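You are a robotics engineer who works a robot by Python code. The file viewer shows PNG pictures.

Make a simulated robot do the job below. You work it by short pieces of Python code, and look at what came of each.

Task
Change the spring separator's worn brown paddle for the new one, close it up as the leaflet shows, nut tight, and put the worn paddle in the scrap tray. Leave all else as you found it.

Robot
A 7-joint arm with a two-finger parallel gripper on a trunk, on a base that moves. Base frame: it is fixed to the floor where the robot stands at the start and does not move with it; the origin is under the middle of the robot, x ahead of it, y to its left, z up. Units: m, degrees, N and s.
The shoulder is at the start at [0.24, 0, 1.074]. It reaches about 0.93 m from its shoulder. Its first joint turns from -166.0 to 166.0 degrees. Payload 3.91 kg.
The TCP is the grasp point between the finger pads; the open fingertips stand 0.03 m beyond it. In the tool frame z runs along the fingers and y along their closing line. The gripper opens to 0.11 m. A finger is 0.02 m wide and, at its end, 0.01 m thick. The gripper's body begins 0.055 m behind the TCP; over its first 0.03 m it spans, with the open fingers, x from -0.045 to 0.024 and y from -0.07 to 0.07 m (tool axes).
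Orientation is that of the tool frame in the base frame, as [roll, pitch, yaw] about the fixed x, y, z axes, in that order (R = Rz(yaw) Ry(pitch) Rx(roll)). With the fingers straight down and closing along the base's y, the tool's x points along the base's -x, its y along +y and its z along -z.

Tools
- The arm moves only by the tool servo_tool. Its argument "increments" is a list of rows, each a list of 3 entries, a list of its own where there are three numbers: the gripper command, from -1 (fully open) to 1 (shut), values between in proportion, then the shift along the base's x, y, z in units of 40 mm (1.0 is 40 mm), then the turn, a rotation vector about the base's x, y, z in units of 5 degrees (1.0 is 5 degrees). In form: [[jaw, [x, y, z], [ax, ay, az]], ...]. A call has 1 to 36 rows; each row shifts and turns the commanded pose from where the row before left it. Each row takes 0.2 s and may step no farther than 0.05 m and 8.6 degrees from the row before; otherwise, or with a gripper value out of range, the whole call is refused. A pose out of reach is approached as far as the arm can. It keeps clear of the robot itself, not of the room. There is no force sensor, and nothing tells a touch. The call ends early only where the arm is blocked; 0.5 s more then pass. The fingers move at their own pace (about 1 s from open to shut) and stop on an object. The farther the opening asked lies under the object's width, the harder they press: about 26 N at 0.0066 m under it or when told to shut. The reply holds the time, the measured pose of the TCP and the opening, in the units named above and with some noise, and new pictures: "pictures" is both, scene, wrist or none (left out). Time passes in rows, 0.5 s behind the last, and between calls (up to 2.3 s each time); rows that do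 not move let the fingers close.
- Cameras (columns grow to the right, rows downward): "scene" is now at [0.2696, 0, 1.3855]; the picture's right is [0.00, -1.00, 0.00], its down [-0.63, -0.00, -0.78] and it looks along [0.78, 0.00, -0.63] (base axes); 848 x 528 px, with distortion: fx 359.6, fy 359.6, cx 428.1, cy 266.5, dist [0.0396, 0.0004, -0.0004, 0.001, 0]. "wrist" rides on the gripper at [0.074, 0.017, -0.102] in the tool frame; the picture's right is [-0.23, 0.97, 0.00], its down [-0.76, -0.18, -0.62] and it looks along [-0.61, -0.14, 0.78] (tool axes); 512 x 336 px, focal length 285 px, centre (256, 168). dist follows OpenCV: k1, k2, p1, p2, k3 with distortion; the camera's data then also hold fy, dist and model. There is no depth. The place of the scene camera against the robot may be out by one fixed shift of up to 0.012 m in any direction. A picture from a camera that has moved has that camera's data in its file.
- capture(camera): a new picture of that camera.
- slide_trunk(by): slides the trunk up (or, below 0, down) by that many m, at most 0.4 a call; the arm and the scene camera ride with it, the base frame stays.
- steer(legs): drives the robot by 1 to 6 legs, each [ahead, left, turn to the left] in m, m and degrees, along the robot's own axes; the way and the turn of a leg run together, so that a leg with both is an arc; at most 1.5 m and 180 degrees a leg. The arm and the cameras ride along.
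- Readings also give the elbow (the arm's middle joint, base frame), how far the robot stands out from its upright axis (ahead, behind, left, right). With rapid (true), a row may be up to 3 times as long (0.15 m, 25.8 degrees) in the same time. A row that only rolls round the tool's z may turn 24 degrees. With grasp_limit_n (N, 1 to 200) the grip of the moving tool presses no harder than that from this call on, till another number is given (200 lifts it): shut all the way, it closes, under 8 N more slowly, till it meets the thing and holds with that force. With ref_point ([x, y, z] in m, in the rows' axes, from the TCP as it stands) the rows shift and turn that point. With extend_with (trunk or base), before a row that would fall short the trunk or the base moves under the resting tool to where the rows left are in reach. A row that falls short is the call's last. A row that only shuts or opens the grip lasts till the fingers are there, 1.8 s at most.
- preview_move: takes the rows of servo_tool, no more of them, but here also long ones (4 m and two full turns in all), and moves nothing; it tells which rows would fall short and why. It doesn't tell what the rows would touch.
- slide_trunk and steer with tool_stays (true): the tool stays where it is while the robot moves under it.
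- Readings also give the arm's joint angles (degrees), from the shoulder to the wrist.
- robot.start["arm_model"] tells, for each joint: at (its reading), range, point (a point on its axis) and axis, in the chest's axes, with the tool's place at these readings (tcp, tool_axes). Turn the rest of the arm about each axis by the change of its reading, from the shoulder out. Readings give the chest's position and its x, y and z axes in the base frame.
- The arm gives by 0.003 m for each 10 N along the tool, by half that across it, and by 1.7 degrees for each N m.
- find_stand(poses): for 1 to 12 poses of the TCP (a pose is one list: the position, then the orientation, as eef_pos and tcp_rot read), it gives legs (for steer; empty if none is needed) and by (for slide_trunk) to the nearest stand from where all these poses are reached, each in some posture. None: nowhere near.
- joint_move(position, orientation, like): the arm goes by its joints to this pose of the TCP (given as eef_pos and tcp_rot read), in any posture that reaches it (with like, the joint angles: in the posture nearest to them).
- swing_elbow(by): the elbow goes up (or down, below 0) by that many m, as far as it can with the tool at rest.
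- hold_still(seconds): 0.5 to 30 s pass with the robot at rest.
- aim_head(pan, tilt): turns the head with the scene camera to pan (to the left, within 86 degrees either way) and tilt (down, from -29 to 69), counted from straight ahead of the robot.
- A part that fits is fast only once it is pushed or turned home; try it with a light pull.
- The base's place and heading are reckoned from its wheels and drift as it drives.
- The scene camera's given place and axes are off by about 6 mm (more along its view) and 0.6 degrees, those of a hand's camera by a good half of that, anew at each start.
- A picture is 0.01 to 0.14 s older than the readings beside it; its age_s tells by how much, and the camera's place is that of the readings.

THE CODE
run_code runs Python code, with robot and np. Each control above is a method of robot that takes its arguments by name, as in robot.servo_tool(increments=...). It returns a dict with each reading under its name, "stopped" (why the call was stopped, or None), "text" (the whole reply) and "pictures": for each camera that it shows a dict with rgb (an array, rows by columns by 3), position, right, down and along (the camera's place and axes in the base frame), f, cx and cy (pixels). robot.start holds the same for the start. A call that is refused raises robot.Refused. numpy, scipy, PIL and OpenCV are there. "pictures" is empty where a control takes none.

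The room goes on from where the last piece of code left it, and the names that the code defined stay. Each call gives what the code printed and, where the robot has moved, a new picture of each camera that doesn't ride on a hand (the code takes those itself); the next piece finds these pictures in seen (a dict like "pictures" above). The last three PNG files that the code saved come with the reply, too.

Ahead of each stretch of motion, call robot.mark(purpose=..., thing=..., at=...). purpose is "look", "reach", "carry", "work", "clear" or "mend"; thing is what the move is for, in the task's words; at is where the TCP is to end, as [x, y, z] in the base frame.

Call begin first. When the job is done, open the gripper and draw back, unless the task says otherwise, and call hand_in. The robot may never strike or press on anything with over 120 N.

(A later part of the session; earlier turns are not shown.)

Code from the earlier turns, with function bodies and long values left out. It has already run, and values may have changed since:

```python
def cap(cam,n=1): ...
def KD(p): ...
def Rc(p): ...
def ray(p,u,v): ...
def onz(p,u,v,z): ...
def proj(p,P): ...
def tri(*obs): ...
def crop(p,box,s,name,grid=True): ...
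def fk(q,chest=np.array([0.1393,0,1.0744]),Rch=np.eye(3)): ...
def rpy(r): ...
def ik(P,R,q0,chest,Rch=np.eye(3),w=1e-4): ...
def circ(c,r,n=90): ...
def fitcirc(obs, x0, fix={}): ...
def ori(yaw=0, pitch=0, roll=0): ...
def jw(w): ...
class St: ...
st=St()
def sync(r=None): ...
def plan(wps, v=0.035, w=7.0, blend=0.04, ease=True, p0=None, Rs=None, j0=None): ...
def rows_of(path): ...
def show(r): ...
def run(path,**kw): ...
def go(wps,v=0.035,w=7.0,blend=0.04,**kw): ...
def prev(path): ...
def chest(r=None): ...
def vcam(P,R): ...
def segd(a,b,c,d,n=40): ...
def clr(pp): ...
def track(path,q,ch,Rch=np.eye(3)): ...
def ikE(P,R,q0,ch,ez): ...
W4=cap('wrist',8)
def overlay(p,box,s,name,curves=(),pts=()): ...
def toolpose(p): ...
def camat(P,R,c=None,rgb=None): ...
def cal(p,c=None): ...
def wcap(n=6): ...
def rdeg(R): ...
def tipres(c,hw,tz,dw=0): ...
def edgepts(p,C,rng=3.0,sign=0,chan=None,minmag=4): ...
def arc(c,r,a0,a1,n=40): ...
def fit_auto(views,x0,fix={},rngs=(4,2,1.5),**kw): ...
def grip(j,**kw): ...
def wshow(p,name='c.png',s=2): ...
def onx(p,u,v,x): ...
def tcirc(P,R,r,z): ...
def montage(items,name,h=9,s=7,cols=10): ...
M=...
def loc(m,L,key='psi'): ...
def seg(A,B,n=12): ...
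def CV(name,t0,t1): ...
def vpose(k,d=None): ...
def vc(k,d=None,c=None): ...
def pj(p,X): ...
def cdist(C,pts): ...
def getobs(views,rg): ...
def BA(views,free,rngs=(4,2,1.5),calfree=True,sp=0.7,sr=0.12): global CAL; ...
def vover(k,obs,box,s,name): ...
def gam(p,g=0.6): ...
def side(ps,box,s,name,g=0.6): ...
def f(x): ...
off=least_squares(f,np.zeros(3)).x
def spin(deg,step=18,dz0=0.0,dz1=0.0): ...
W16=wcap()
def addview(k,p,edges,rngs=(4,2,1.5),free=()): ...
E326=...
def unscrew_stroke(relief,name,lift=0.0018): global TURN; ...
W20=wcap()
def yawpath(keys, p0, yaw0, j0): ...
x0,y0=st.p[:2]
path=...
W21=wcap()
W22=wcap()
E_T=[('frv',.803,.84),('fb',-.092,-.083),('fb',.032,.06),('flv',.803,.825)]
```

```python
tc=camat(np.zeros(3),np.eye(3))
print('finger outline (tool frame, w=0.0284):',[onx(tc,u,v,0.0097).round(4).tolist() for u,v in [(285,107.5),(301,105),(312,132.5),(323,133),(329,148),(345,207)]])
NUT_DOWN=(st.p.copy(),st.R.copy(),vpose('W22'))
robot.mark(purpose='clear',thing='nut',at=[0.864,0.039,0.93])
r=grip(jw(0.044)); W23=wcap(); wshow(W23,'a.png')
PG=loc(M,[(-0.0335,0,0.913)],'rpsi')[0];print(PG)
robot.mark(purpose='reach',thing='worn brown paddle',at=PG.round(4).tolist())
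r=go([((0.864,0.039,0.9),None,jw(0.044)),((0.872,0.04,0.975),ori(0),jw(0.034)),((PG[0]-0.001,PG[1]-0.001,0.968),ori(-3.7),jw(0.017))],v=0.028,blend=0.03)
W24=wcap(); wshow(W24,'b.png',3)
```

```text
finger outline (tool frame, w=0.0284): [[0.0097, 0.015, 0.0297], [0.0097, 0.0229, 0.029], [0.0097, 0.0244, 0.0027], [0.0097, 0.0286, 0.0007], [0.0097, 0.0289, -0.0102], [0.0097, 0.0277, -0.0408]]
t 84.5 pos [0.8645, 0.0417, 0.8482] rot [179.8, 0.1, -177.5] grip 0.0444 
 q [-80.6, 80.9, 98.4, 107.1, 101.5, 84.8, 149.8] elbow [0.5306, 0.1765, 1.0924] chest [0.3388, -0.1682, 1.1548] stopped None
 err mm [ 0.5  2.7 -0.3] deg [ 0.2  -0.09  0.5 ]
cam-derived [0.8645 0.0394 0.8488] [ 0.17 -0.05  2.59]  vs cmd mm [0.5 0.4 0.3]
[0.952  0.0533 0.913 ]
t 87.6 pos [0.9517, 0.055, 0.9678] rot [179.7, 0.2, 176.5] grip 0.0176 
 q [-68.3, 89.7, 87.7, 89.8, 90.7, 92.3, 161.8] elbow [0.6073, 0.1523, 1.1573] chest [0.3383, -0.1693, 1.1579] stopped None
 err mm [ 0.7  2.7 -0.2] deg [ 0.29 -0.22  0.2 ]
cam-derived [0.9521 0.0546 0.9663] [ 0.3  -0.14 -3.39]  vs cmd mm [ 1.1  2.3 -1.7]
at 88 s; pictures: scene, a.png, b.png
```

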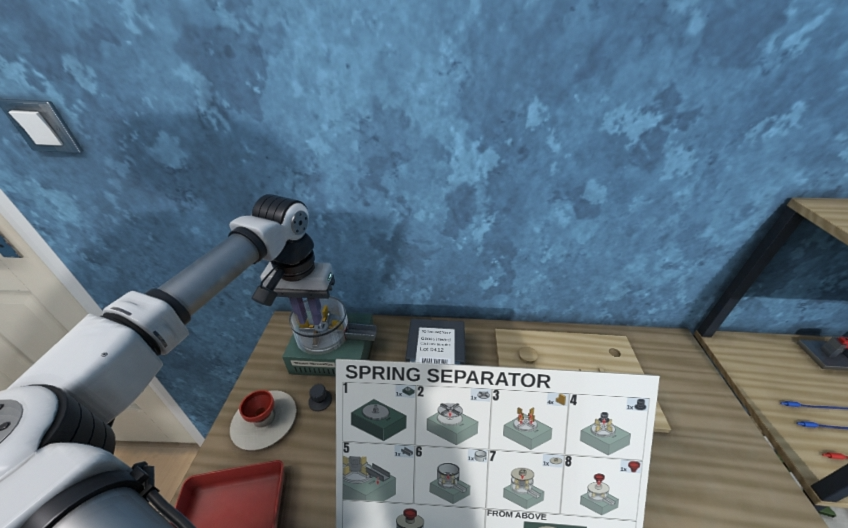

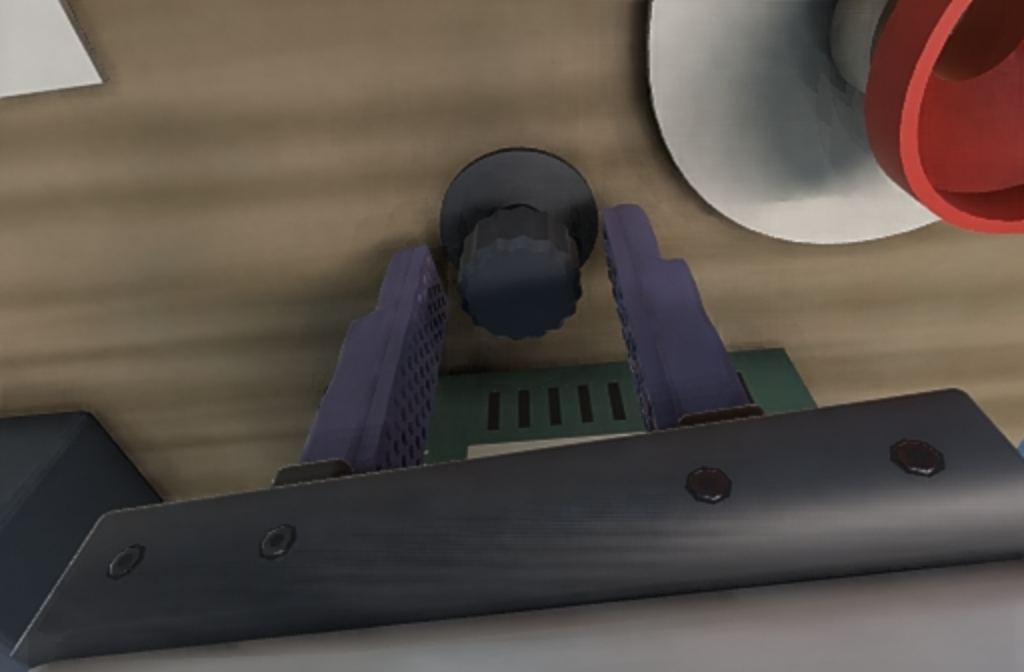

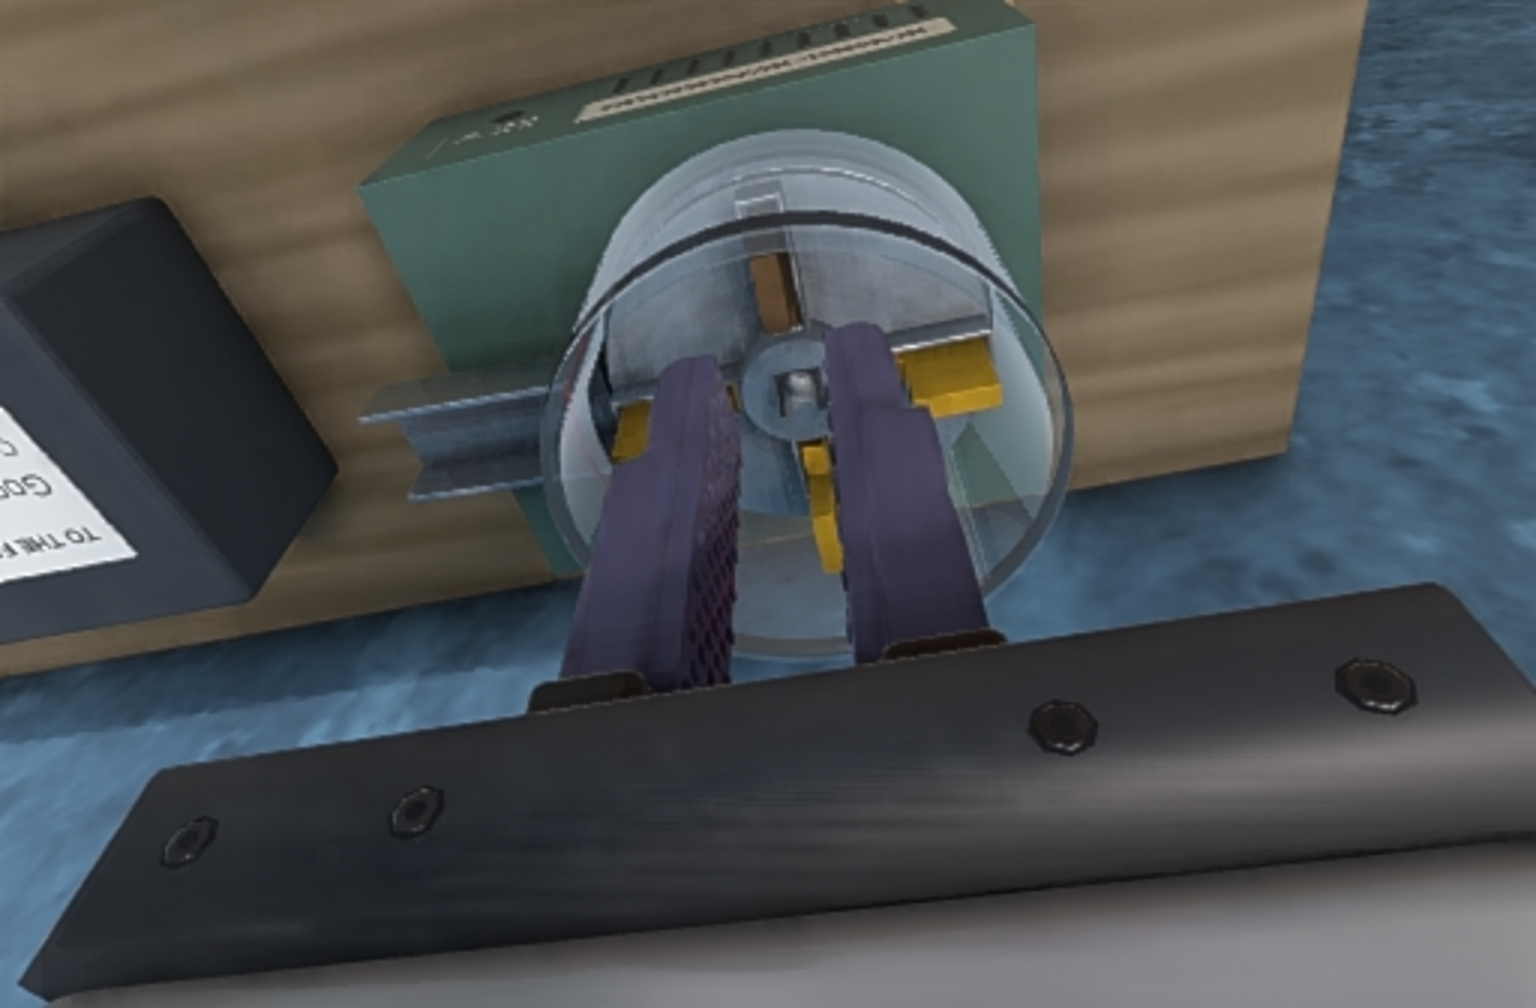

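```python
E_P=[('ft',-.09,-.04),('ft',-.04,.06),('rt',-.06,-.025),('lt',-.06,-.02),('rt',.03,.055),('frv',.805,.85),('P1b',.45,.9),('P1o',.2,.8),('P0o',.2,.8),('P0b',.1,.9),('P2i',.2,.8)]
obs=addview('W24',W24,E_P);vover('W24',obs,(180,30,360,200),7,'a.png')
def toloc(X,key='rpsi'):
    X=np.atleast_2d(X);c,s=np.cos(np.radians(M[key])),np.sin(np.radians(M[key]));d=X[:,:2]-[M['cx'],M['cy']]
    return np.c_[c*d[:,0]+s*d[:,1],-s*d[:,0]+c*d[:,1],X[:,2]]
print('tool local',toloc(vpose('W24')[0]))
crop(W16,(180,25,260,105),12,'b.png');crop(W16,(270,25,350,105),12,'c.png')
```

```text
{}
CAL [ 2.227  -1.3567  1.984   0.2985  0.2518 -0.2725  0.      0.    ] [1. 1. 1. 1. 1. 1. 1. 1.]
W24 [-0.02 -0.12  0.1   0.17  0.02 -0.01] rms 0.28 med 0.19 89
W24 tool [0.9521 0.0545 0.9664] [ 0.47 -0.12 -3.4 ] vs cmd [ 1.08  2.21 -1.62]
tool local [[-0.0335  0.0012  0.9664]]
at 88 s; pictures: a.png, b.png, c.png
```

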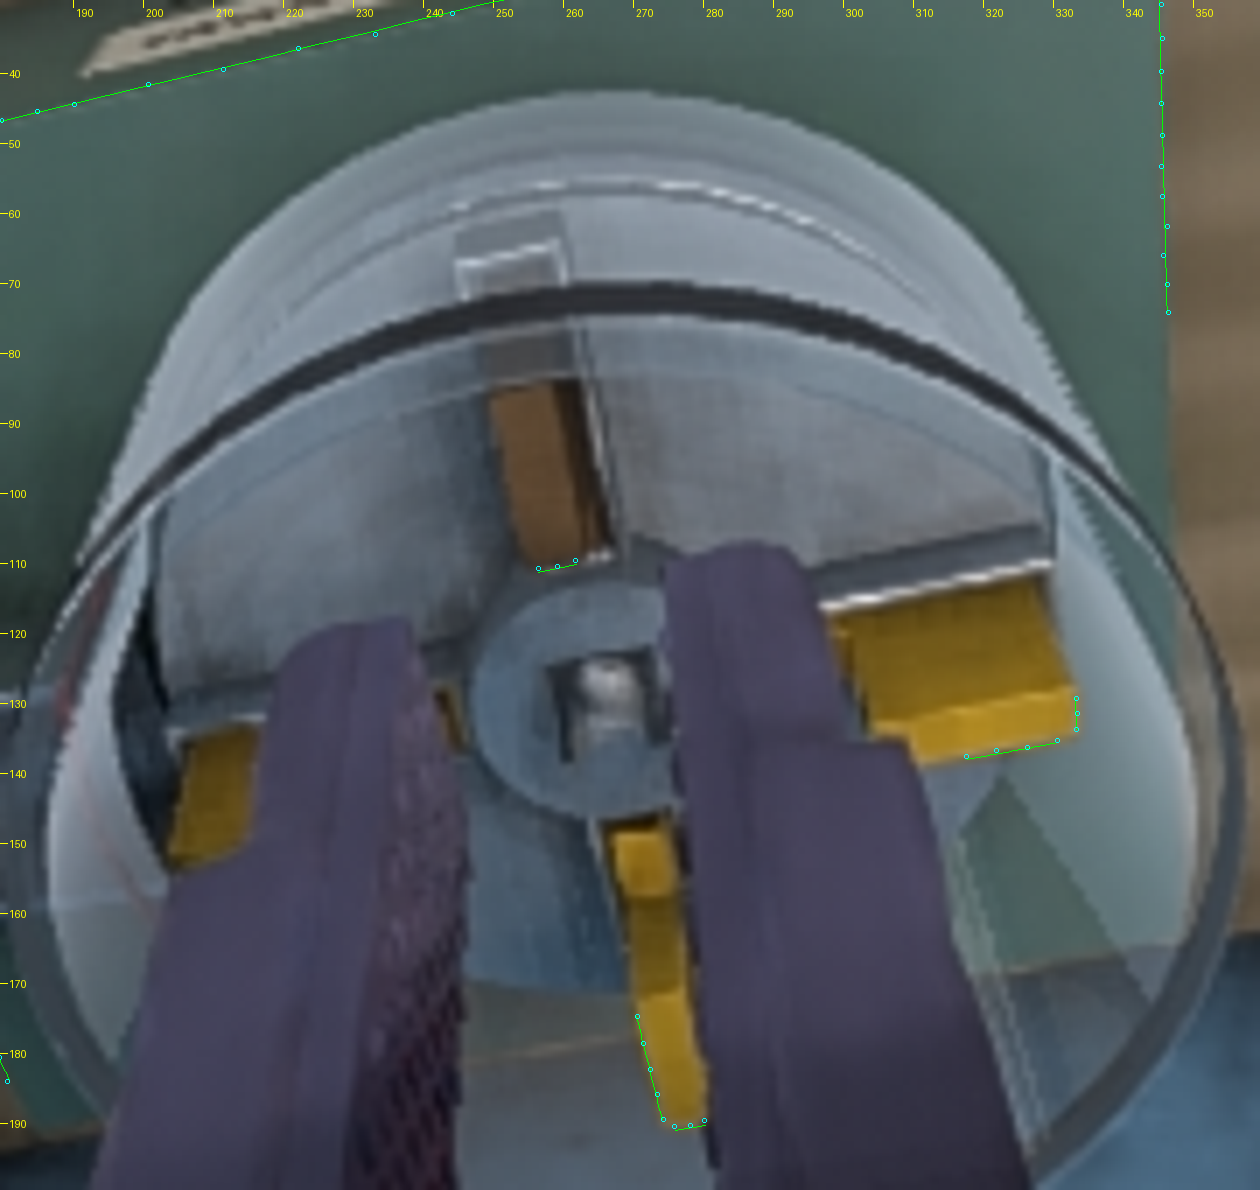

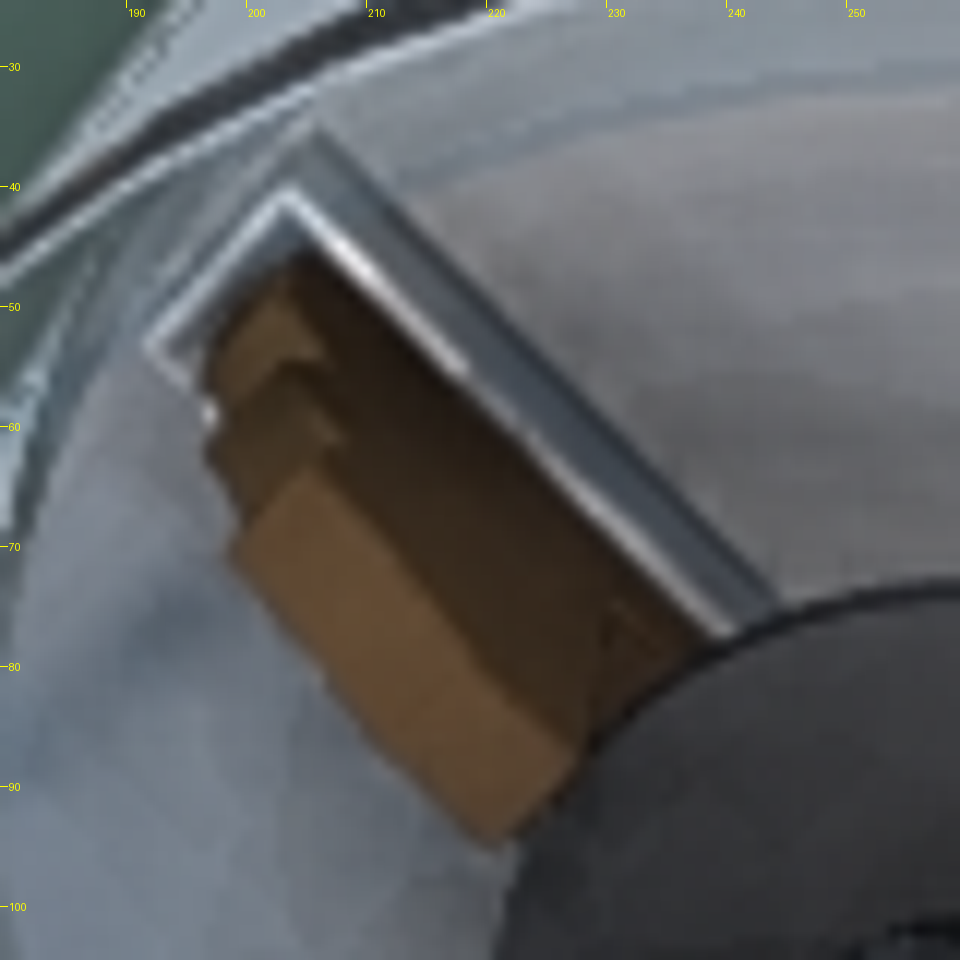

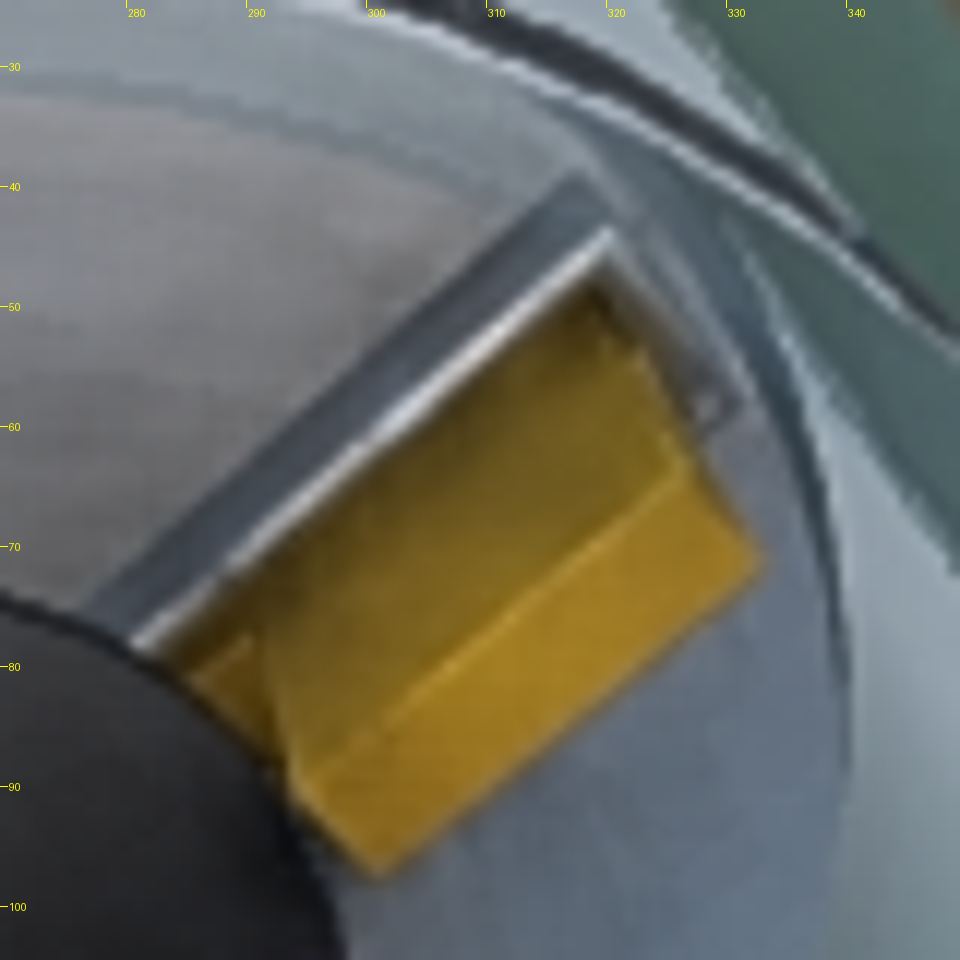

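```python
def T(*o): 
    X,e=tri(*[(vc(k),u,v) for k,u,v in o]);return toloc(X)[0].round(4),np.round(np.array(e)*1e3,2)
print('pocket outer corner +y',T(('W16',203.3,40.5),('W24',258.7,64),('W13',255.3,17.5),('W15',339.5,89)))
print('pocket outer corner -y',T(('W16',191.7,53.3),('W24',245,67),('W13',236,20.3)))
print('left pocket corner',T(('W24',329.7,110),('W13',341,86),('W12',319,56.5)))
print('left pocket corner foot',T(('W24',328,104),('W13',338.5,80)),T(('W16',206,35),('W24',259.3,59.5)))
print('toe corner of paddle 1',T(('W16',290.3,77.5),('W24',301,117)) )
c=vc('W24')
def onl(c,u,v,ax,val):
    o,d=ray(c,u,v);A=toloc(o)[0];B=toloc(o+d)[0];t=(val-A[ax])/(B[ax]-A[ax]);return (A+t*(B-A)).round(4)
print('rear toe/step',onl(c,273,157.5,0,0.026),onl(c,274,171,0,0.026))
z=onl(c,273,157.5,0,0.026)[2]
print('toe tip',onl(c,267,148.7,2,z),onl(c,274.7,147.7,2,z),'hub',onl(c,247,131,2,z),onl(c,264,146.5,2,z),onl(c,264,112.7,2,z))
print('stud',onl(c,266.5,127,0,0),onl(c,262,128,0,0),onl(c,271.5,127,0,0))
```

```text
pocket outer corner +y (array([-0.0469,  0.0027,  0.8705]), array([0.74, 2.11, 2.3 , 3.72]))
pocket outer corner -y (array([-0.0478, -0.0047,  0.8788]), array([0.18, 0.43, 0.42]))
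left pocket corner (array([-0.0038,  0.0482,  0.8776]), array([0.04, 0.05, 0.06]))
left pocket corner foot (array([-0.0031,  0.0491,  0.8668]), array([0.04, 0.04])) (array([-0.0481,  0.0052,  0.8702]), array([0.02, 0.02]))
toe corner of paddle 1 (array([-0.0027,  0.0262,  0.8795]), array([1.24, 1.24]))
rear toe/step [0.026  0.0004 0.8823] [0.026  0.0003 0.8994]
toe tip [ 0.0165 -0.0026  0.8823] [0.0169 0.0034 0.8823] hub [-0.0025 -0.0141  0.8823] [ 0.014  -0.0045  0.8823] [-0.0146  0.0013  0.8823]
stud [0.     0.0004 0.8776] [ 0.     -0.0031  0.8778] [0.     0.0042 0.8791]
at 88 s; pictures: none, as the robot has not moved
```

```python
r=go([((0.9509,0.0519,0.9152),ori(-3.9),jw(0.017))],v=0.016)
W25=wcap(); 
E_Q=[('ft',-.09,-.04),('ft',-.04,.06),('rt',-.06,-.025),('lt',-.06,-.025),('frv',.805,.85),('fb',-.09,.06),('P1o',.2,.8),('P3o',.2,.8)]
obs=addview('W25',W25,E_Q);vover('W25',obs,(60,0,400,230),4,'a.png');print('tool local',toloc(vpose('W25')[0]))
```

```text
t 89.2 pos [0.9512, 0.054, 0.9136] rot [179.5, 0.1, 176.6] grip 0.0176 
 q [-68.5, 85.9, 91.0, 89.9, 94.4, 89.0, 161.9] elbow [0.6012, 0.1533, 1.128] chest [0.3395, -0.1695, 1.1545] stopped None
 err mm [ 0.3  2.1 -1.6] deg [ 0.49 -0.13  0.5 ]
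{}
CAL [ 2.227  -1.3567  1.984   0.2985  0.2518 -0.2725  0.      0.    ] [1. 1. 1. 1. 1. 1. 1. 1.]
W25 [-0.6  -0.54 -0.87  0.03  0.03  0.03] rms 0.24 med 0.12 86
W25 tool [0.9508 0.0544 0.9141] [ 0.44 -0.06 -3.33] vs cmd [-0.15  2.5  -1.08]
tool local [[-0.0348  0.001   0.9141]]
at 89 s; pictures: scene, a.png
```

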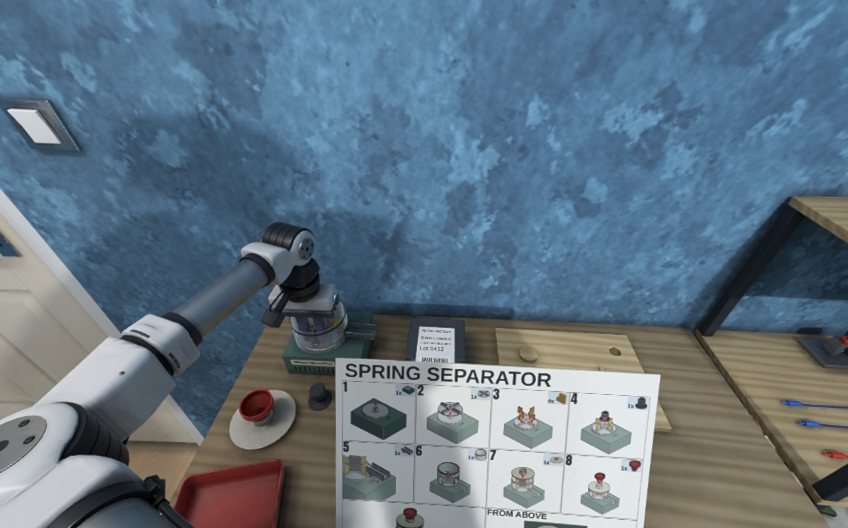

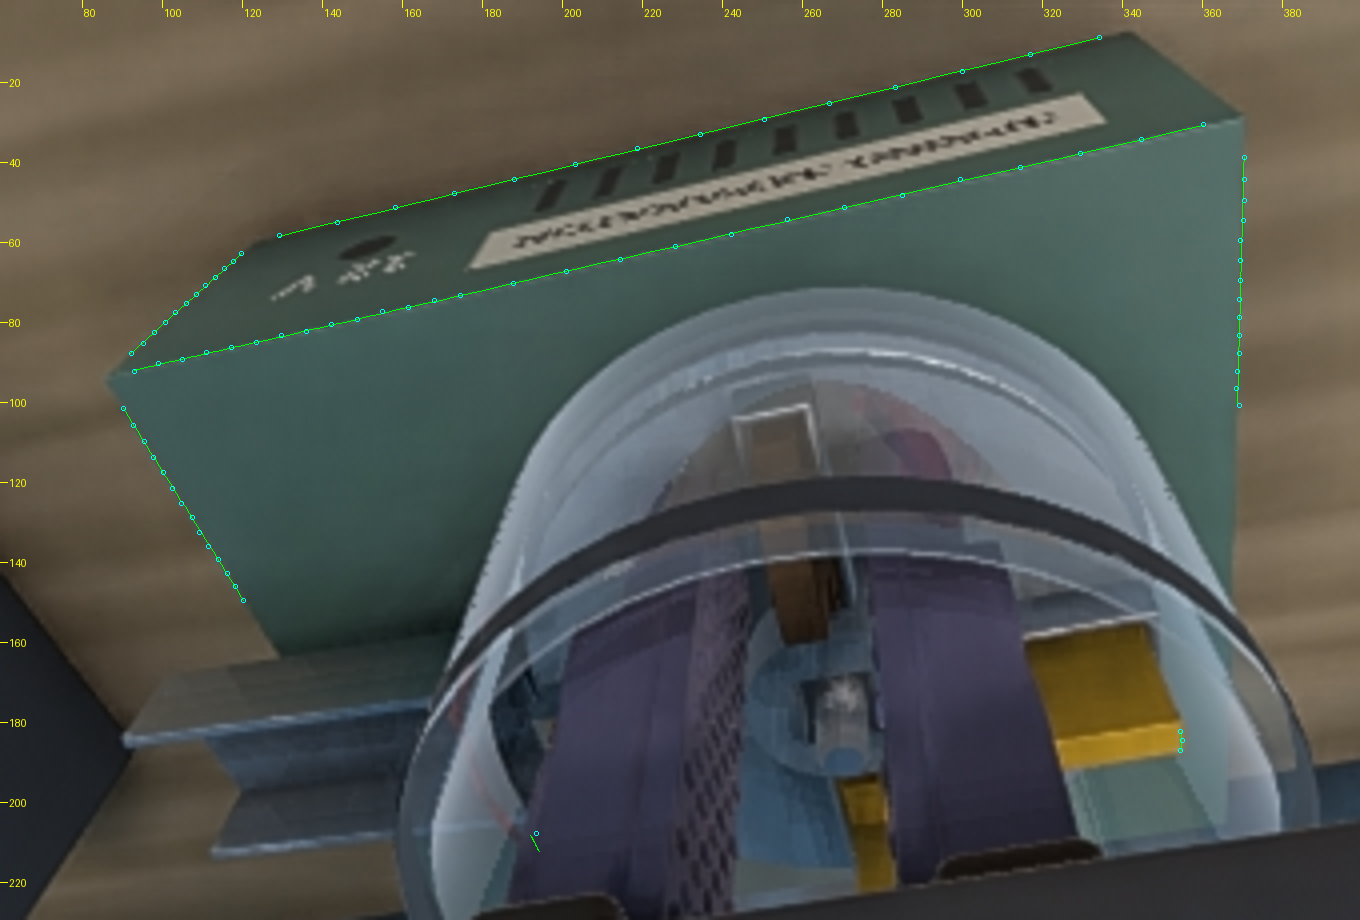

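```python
tgt=st.p+[0.0007,-0.0012,0];Rt=ori(-4.1,0,-0.3)
r=run([(tgt,Rt,jw(0.013)),(tgt,Rt,1.0)])
W26=wcap(); obs=addview('W26',W26,E_Q[:-1]);print('tool local',toloc(vpose('W26')[0]));WORN_GRIP=(st.p.copy(),st.R.copy())
robot.mark(purpose='work',thing='worn brown paddle',at=[0.952,0.053,0.93])
r=run([(st.p+[0,0,d],st.R,1.0) for d in (0.0015,0.004,0.008,0.012,0.015)])
W27=wcap(); obs=addview('W27',W27,E_Q[:-1]);print('tool local',toloc(vpose('W27')[0]))
side([W26,W27],(215,65,320,205),7,'a.png',0.8)
```

```text
t 90.3 pos [0.9512, 0.0528, 0.9141] rot [-180.0, 0.2, 176.2] grip 0.0051 
 q [-68.3, 85.8, 90.9, 89.7, 94.1, 88.9, 162.4] elbow [0.605, 0.1509, 1.1283] chest [0.3396, -0.1695, 1.1545] stopped None
 err mm [-0.4  2.1 -1.1] deg [ 0.29 -0.22  0.3 ]
{}
CAL [ 2.227  -1.3567  1.984   0.2985  0.2518 -0.2725  0.      0.    ] [1. 1. 1. 1. 1. 1. 1. 1.]
W26 [ 0.38 -0.21 -0.46 -0.1  -0.02  0.11] rms 0.26 med 0.14 85
W26 tool [0.9519 0.0527 0.9139] [-0.08 -0.05 -3.8 ] vs cmd [ 0.29  2.03 -1.33]
tool local [[-0.0336 -0.0006  0.9139]]
t 92.1 pos [0.9519, 0.0534, 0.9318] rot [-179.9, 0.2, 176.1] grip 0.005 
 q [-68.4, 87.0, 89.8, 89.9, 92.9, 90.0, 162.3] elbow [0.6045, 0.1542, 1.1359] chest [0.3396, -0.1695, 1.1545] stopped None
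 err mm [0.3 2.7 1.6] deg [ 0.19 -0.21  0.2 ]
{}
CAL [ 2.227  -1.3567  1.984   0.2985  0.2518 -0.2725  0.      0.    ] [1. 1. 1. 1. 1. 1. 1. 1.]
W27 [-0.58 -0.45  0.06 -0.07  0.05 -0.03] rms 0.24 med 0.18 82
W27 tool [0.9515 0.0531 0.9298] [-0.21 -0.1  -3.81] vs cmd [-0.12  2.39 -0.41]
tool local [[-0.034  -0.0002  0.9298]]
at 92 s; pictures: scene, a.png
```

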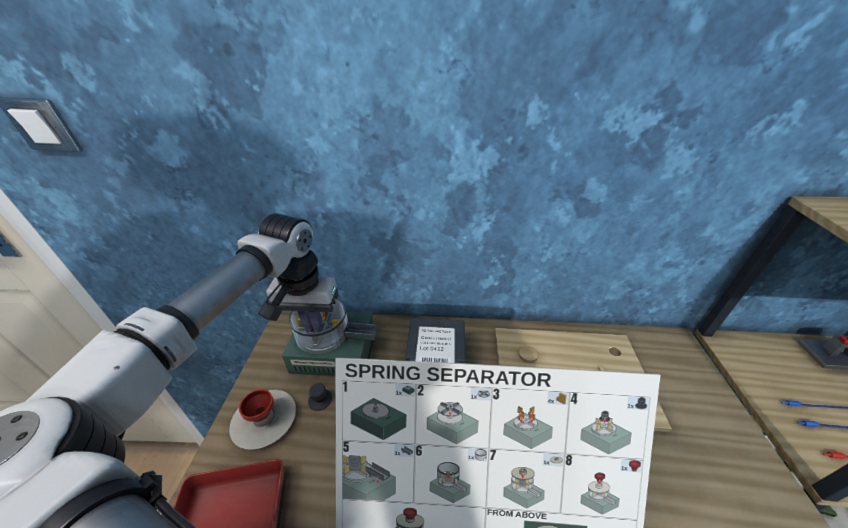

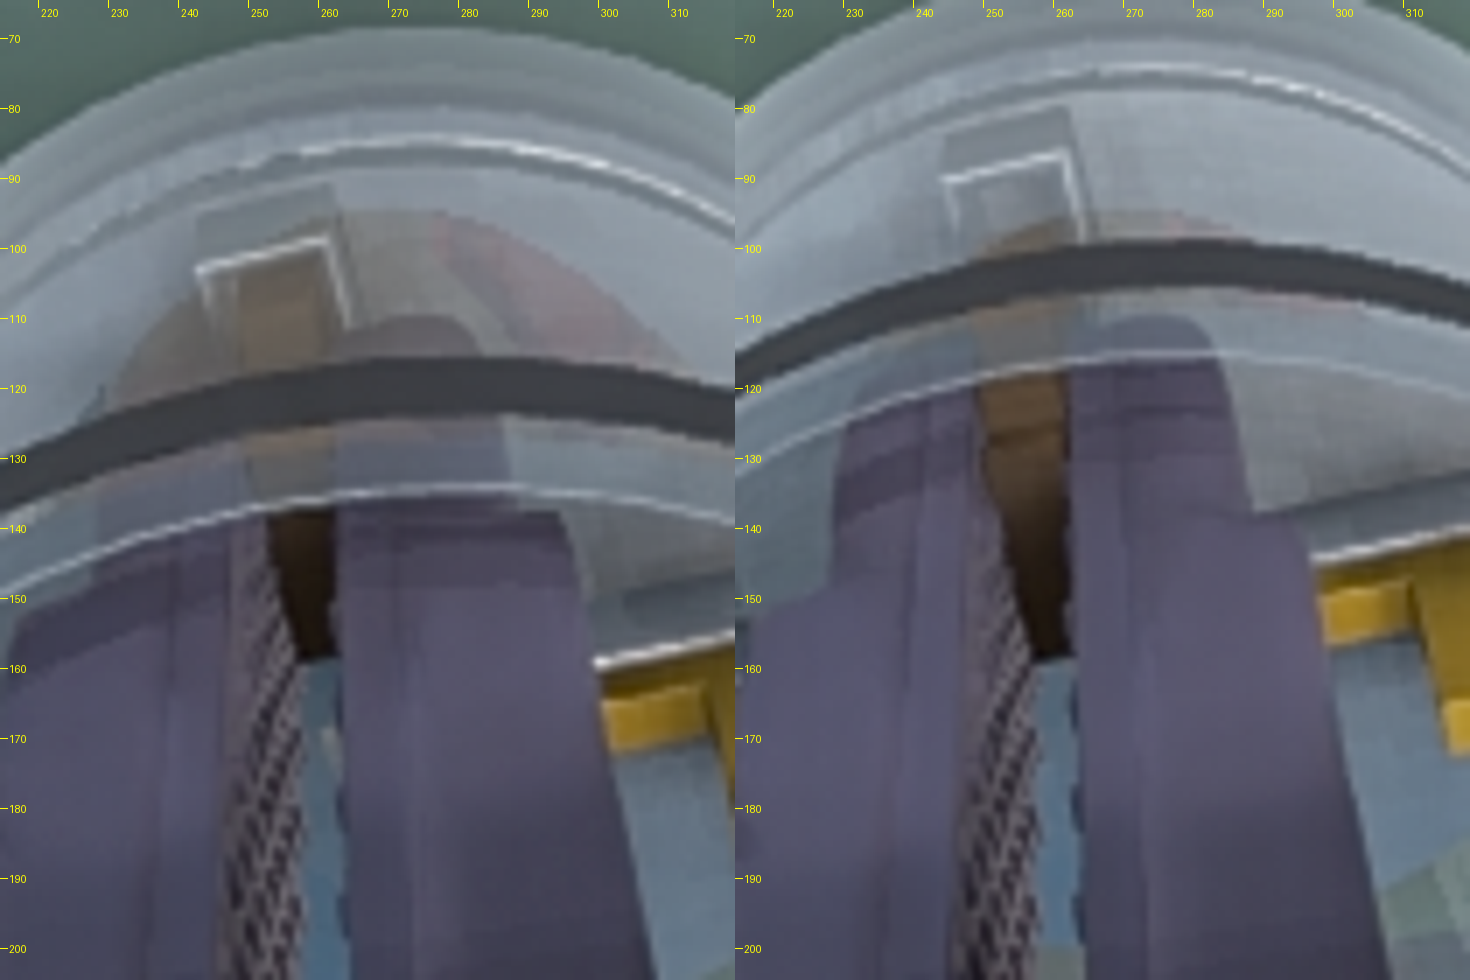

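```python
Sx=seen['scene']
print('tray far corners',onz(Sx,283,462,0.832+off[2])-off,onz(Sx,186,478,0.832+off[2])-off)
robot.mark(purpose='carry',thing='worn brown paddle to the scrap tray',at=[0.667,0.128,0.846])
path=plan([((st.p[0],st.p[1],0.992),),((0.69,0.122,0.965),ori(20)),((0.667,0.128,0.872),ori(20))],v=0.034,blend=0.025);prev(path)
r=run(path)
W28=wcap(); wshow(W28,'b.png',3)
```

```text
tray far corners [0.7329 0.0622 0.832 ] [0.712  0.2072 0.832 ]
every row is in reach
t 95.5 pos [0.6666, 0.1287, 0.8709] rot [179.7, 0.1, -159.7] grip 0.005 
 q [-117.1, 81.4, 99.6, 127.1, 102.9, 87.7, 148.6] elbow [0.3076, 0.1643, 1.0999] chest [0.3381, -0.1692, 1.1598] stopped None
 err mm [-0.4  0.7 -1.1] deg [0.32 0.01 0.3 ]
cam-derived [0.667  0.1289 0.872 ] [ 0.21 -0.05 20.33]  vs cmd mm [ 0.   0.9 -0. ]
at 96 s; pictures: scene, b.png
```

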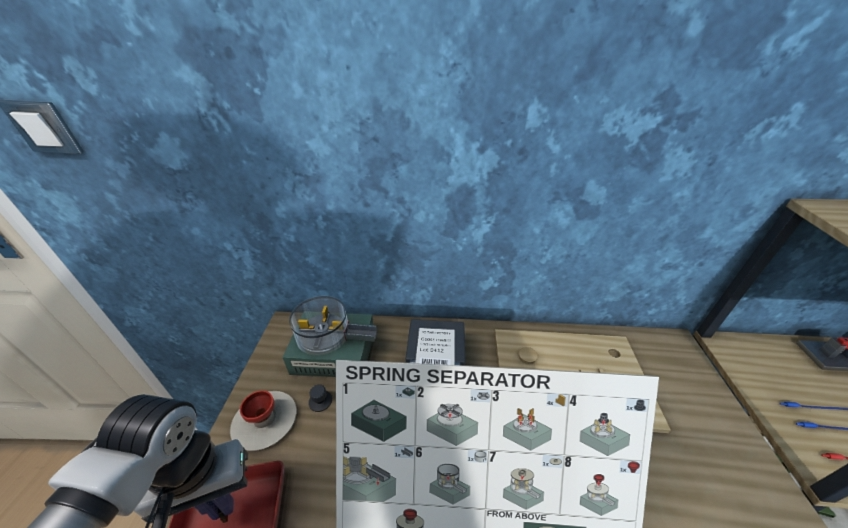

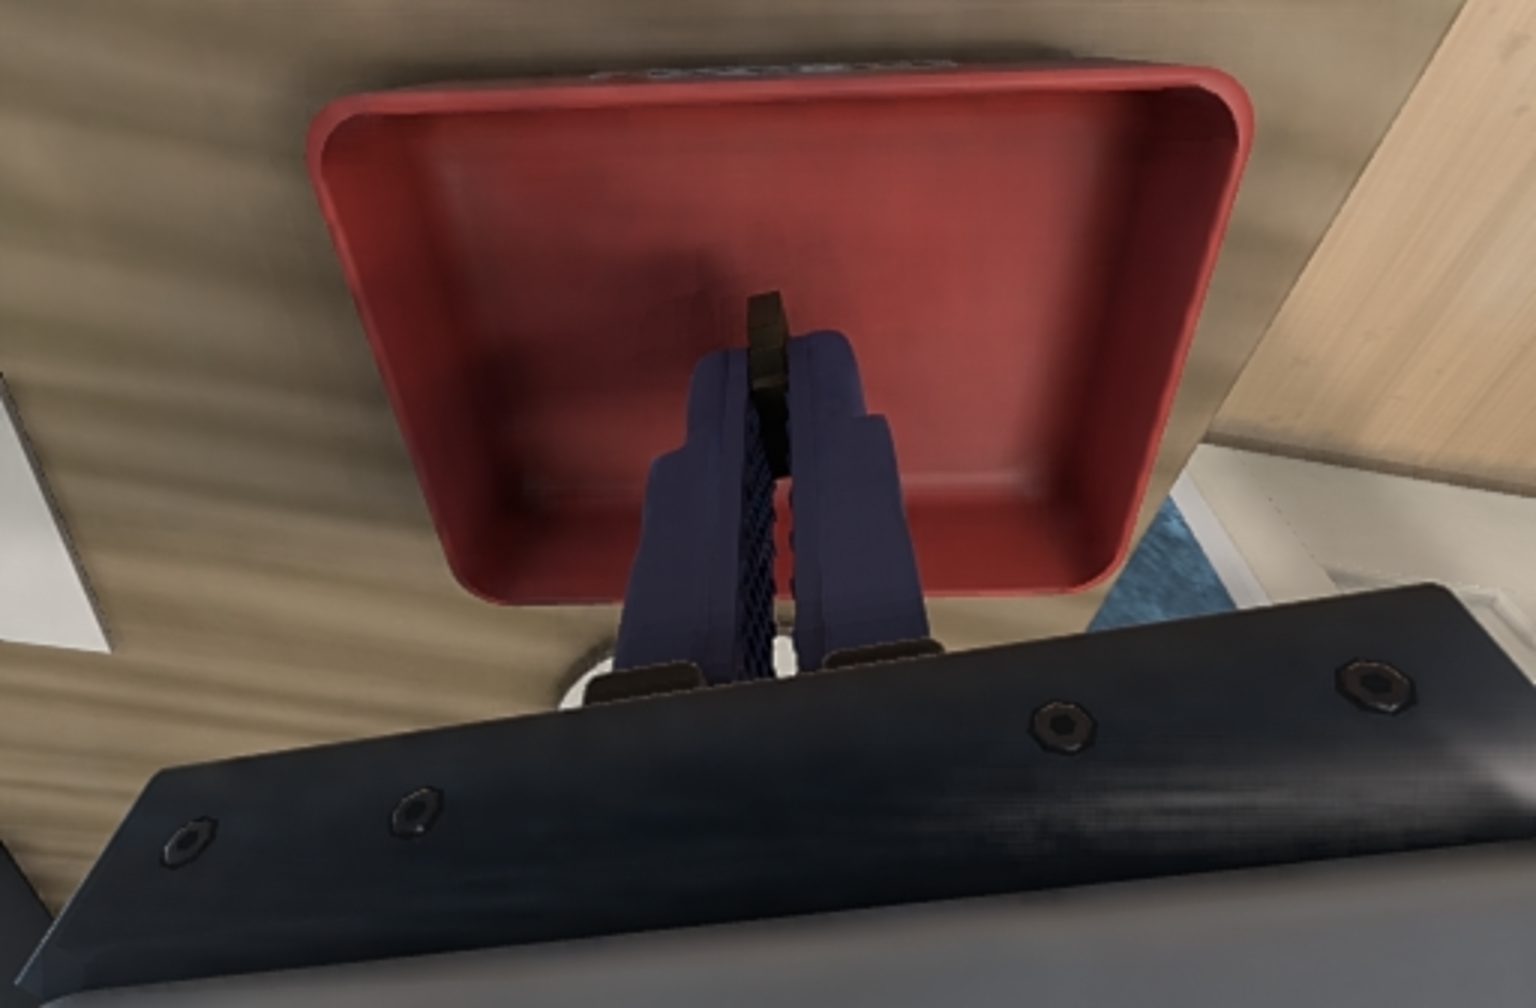

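```python
side([W28],(235,85,280,170),12,'a.png',0.5)
print('bottom edge',onx(tc,249.3,98.7,0.0124),onx(tc,259.3,96.7,0.0124))
zb=onx(tc,254.3,97.7,0.0124)[2];print(zb)
zt_=0.7984+0.002+min(max(zb,0.040),0.047)+0.001
r=go([((0.667,0.128,zt_),)],v=0.009)
W29=wcap(); wshow(W29,'b.png')
```

```text
bottom edge [ 0.0124 -0.003   0.0427] [0.0124 0.0025 0.0426]
0.04266979488294717
t 96.9 pos [0.6666, 0.1287, 0.8454] rot [179.7, 0.1, -159.7] grip 0.005 
 q [-117.0, 80.0, 103.2, 125.9, 106.1, 85.4, 148.9] elbow [0.3097, 0.1618, 1.0907] chest [0.3381, -0.1693, 1.1599] stopped None
 err mm [-0.4  0.7  1.3] deg [0.32 0.01 0.3 ]
cam-derived [0.6663 0.1281 0.8454] [ 0.24  0.07 20.31]  vs cmd mm [-0.7  0.1  1.3]
at 97 s; pictures: scene, a.png, b.png
```

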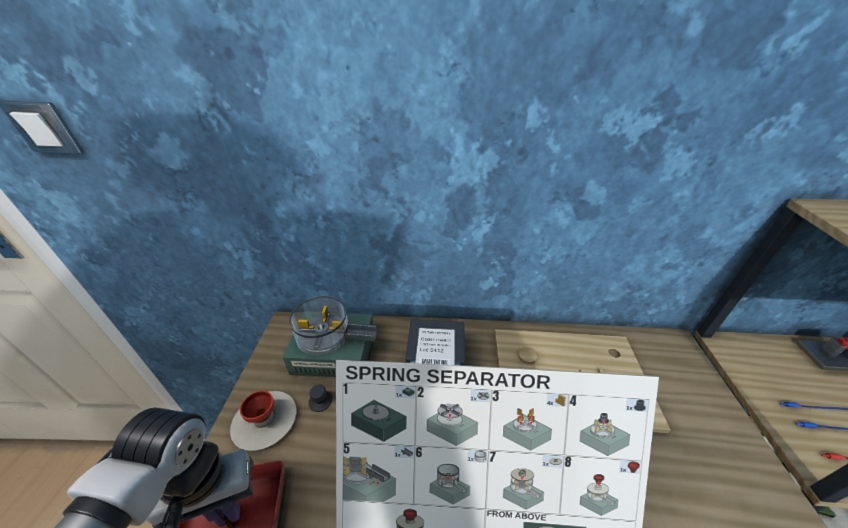

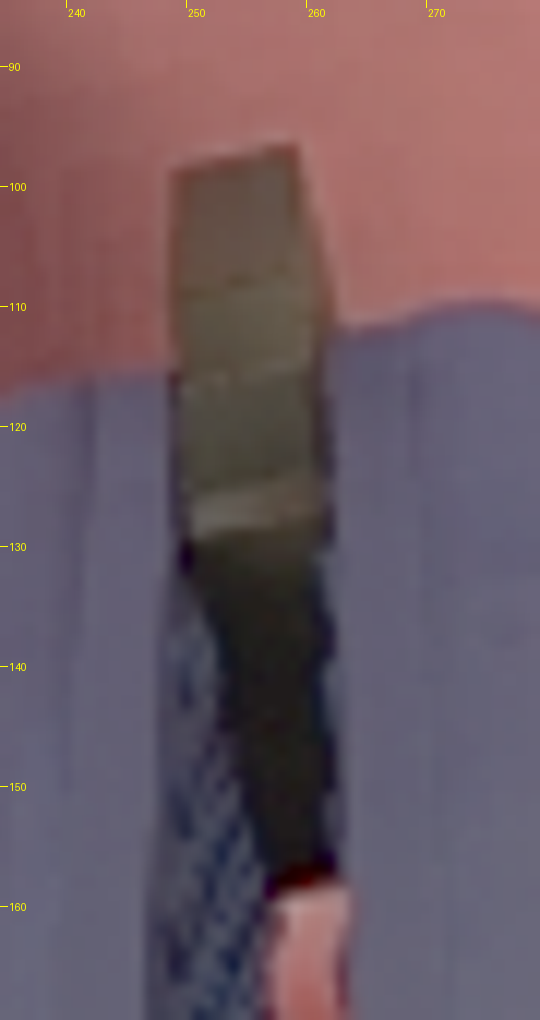

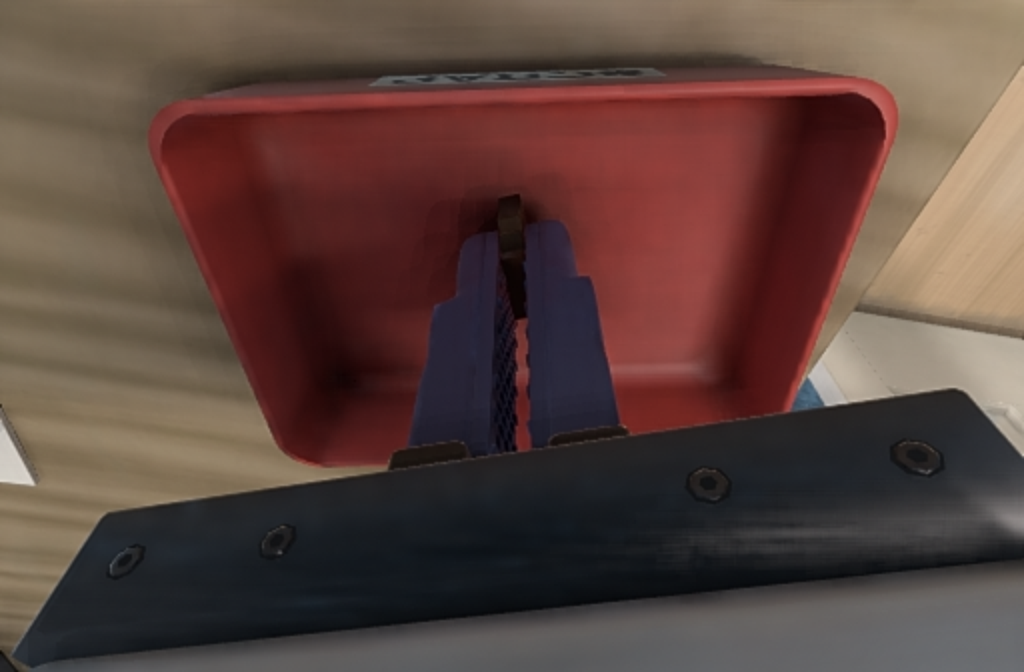

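```python
robot.mark(purpose='clear',thing='worn brown paddle',at=[0.667,0.128,0.93])
r=grip(jw(0.022)); W30=wcap(); wshow(W30,'b.png')
c4=vc('W4'); crop(W4,(95,55,225,125),10,'a.png')
for z in (0.81,):
    for nm,uv in dict(s1=(207.5,66.3),s2=(176,75.8),s3=(146,85.5),pad=(115.7,95.3)).items(): print(nm,onz(c4,*uv,z))
LA=np.array([0.764,-0.05,1.065]);LB=np.array([0.738,-0.465,1.065])
ch,Rch=chest()
for ez in (1.09,1.17,1.22):
    q,e,pp=ikE(st.p+[0,0,0.08],st.R,st.last['joint angles'],ch,ez+0.035);p=st.p+[0,0,0.08];R=st.R;print('ez',ez,q.round(0))
    for nm,wps in [('to new',[((0.72,0.11,1.03),ori(22)),((0.88,-0.03,1.08),ori(35)),((0.875,-0.5,1.04),ori(86)),((0.848,-0.535,0.94),ori(86))]),('down',[((0.848,-0.535,0.855),)]),
        ('back',[((0.848,-0.535,0.95),),((0.89,-0.49,1.05),ori(80)),((0.952,0.0,1.05),ori(0)),((0.952,0.053,0.97),ori(-3.7))]),('ins',[((0.952,0.053,0.914),)])]:
        path=plan(wps,v=0.06,w=15,p0=p,Rs=R,ease=False);o=track(path,q,ch);q=o[-1][0];p,R,_=path[-1]
        print('  ',nm,q.round(0),'err',round(max(x[1] for x in o),4),'elbow',o[-1][2][3],'clr',round(min(clr(x[2]) for x in o),3),'elbow clr',round(min(segd(x[2][3],x[2][4],LA,LB) for x in o),3))
```

```text
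t 97.7 pos [0.6673, 0.1281, 0.844] rot [179.7, 0.1, -159.7] grip 0.0223 
 q [-117.0, 79.9, 103.4, 125.9, 106.2, 85.3, 148.9] elbow [0.3071, 0.1604, 1.0892] chest [0.3382, -0.1692, 1.1598] stopped None
 err mm [ 0.3  0.1 -0.1] deg [0.32 0.01 0.3 ]
cam-derived [0.667  0.1288 0.8445] [ 0.22 -0.07 20.22]  vs cmd mm [-0.   0.8  0.4]
s1 [ 0.8564 -0.3655  0.81  ]
s2 [ 0.8521 -0.421   0.81  ]
s3 [ 0.8487 -0.4766  0.81  ]
pad [ 0.8452 -0.5351  0.81  ]
ez 1.09 [-117.   85.   93.  129.   96.   91.  148.]
   to new [ -3. 100. 102.  92.  80.  78.   7.] err 0.0001 elbow [ 0.7953 -0.1842  1.2155] clr 0.142 elbow clr 0.155
   down [ -1.  93. 108.  90.  86.  72.   6.] err 0.0 elbow [ 0.7989 -0.1941  1.1704] clr 0.104 elbow clr 0.111
   back [-68.  93.  90.  90.  87.  90. 162.] err 0.0001 elbow [0.604  0.1519 1.1755] clr 0.127 elbow clr 0.14
   ins [-68.  88.  94.  89.  91.  86. 162.] err 0.0 elbow [0.6051 0.1515 1.1474] clr 0.177 elbow clr 0.209
ez 1.17 [-116.   98.   99.  129.   89.   78.  148.]
   to new [  0. 110. 113.  92.  69.  68.  10.] err 0.0001 elbow [ 0.7811 -0.2023  1.2701] clr 0.146 elbow clr 0.189
   down [  3. 103. 119.  90.  75.  62.   8.] err 0.0 elbow [ 0.7911 -0.2172  1.223 ] clr 0.11 elbow clr 0.14
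   back [-68. 100.  98.  90.  80.  82. 163.] err 0.0001 elbow [0.6051 0.1464 1.2179] clr 0.131 elbow clr 0.173
   ins [-67.  96. 102.  89.  84.  78. 163.] err 0.0 elbow [0.6101 0.1477 1.1895] clr 0.183 elbow clr 0.219
ez 1.22 [-114.  107.  104.  129.   85.   69.  148.]
   to new [  1. 113. 116.  92.  66.  65.  11.] err 0.0001 elbow [ 0.7752 -0.2096  1.2849] clr 0.147 elbow clr 0.198
   down [  4. 105. 123.  90.  72.  59.   9.] err 0.0 elbow [ 0.787  -0.2258  1.2374] clr 0.11 elbow clr 0.147
   back [-67. 102. 101.  90.  77.  80. 164.] err 0.0001 elbow [0.6062 0.1431 1.2313] clr 0.132 elbow clr 0.181
   ins [-66.  98. 105.  89.  81.  76. 163.] err 0.0 elbow [0.6123 0.145  1.2028] clr 0.185 elbow clr 0.222
at 98 s; pictures: scene, b.png, a.png
```

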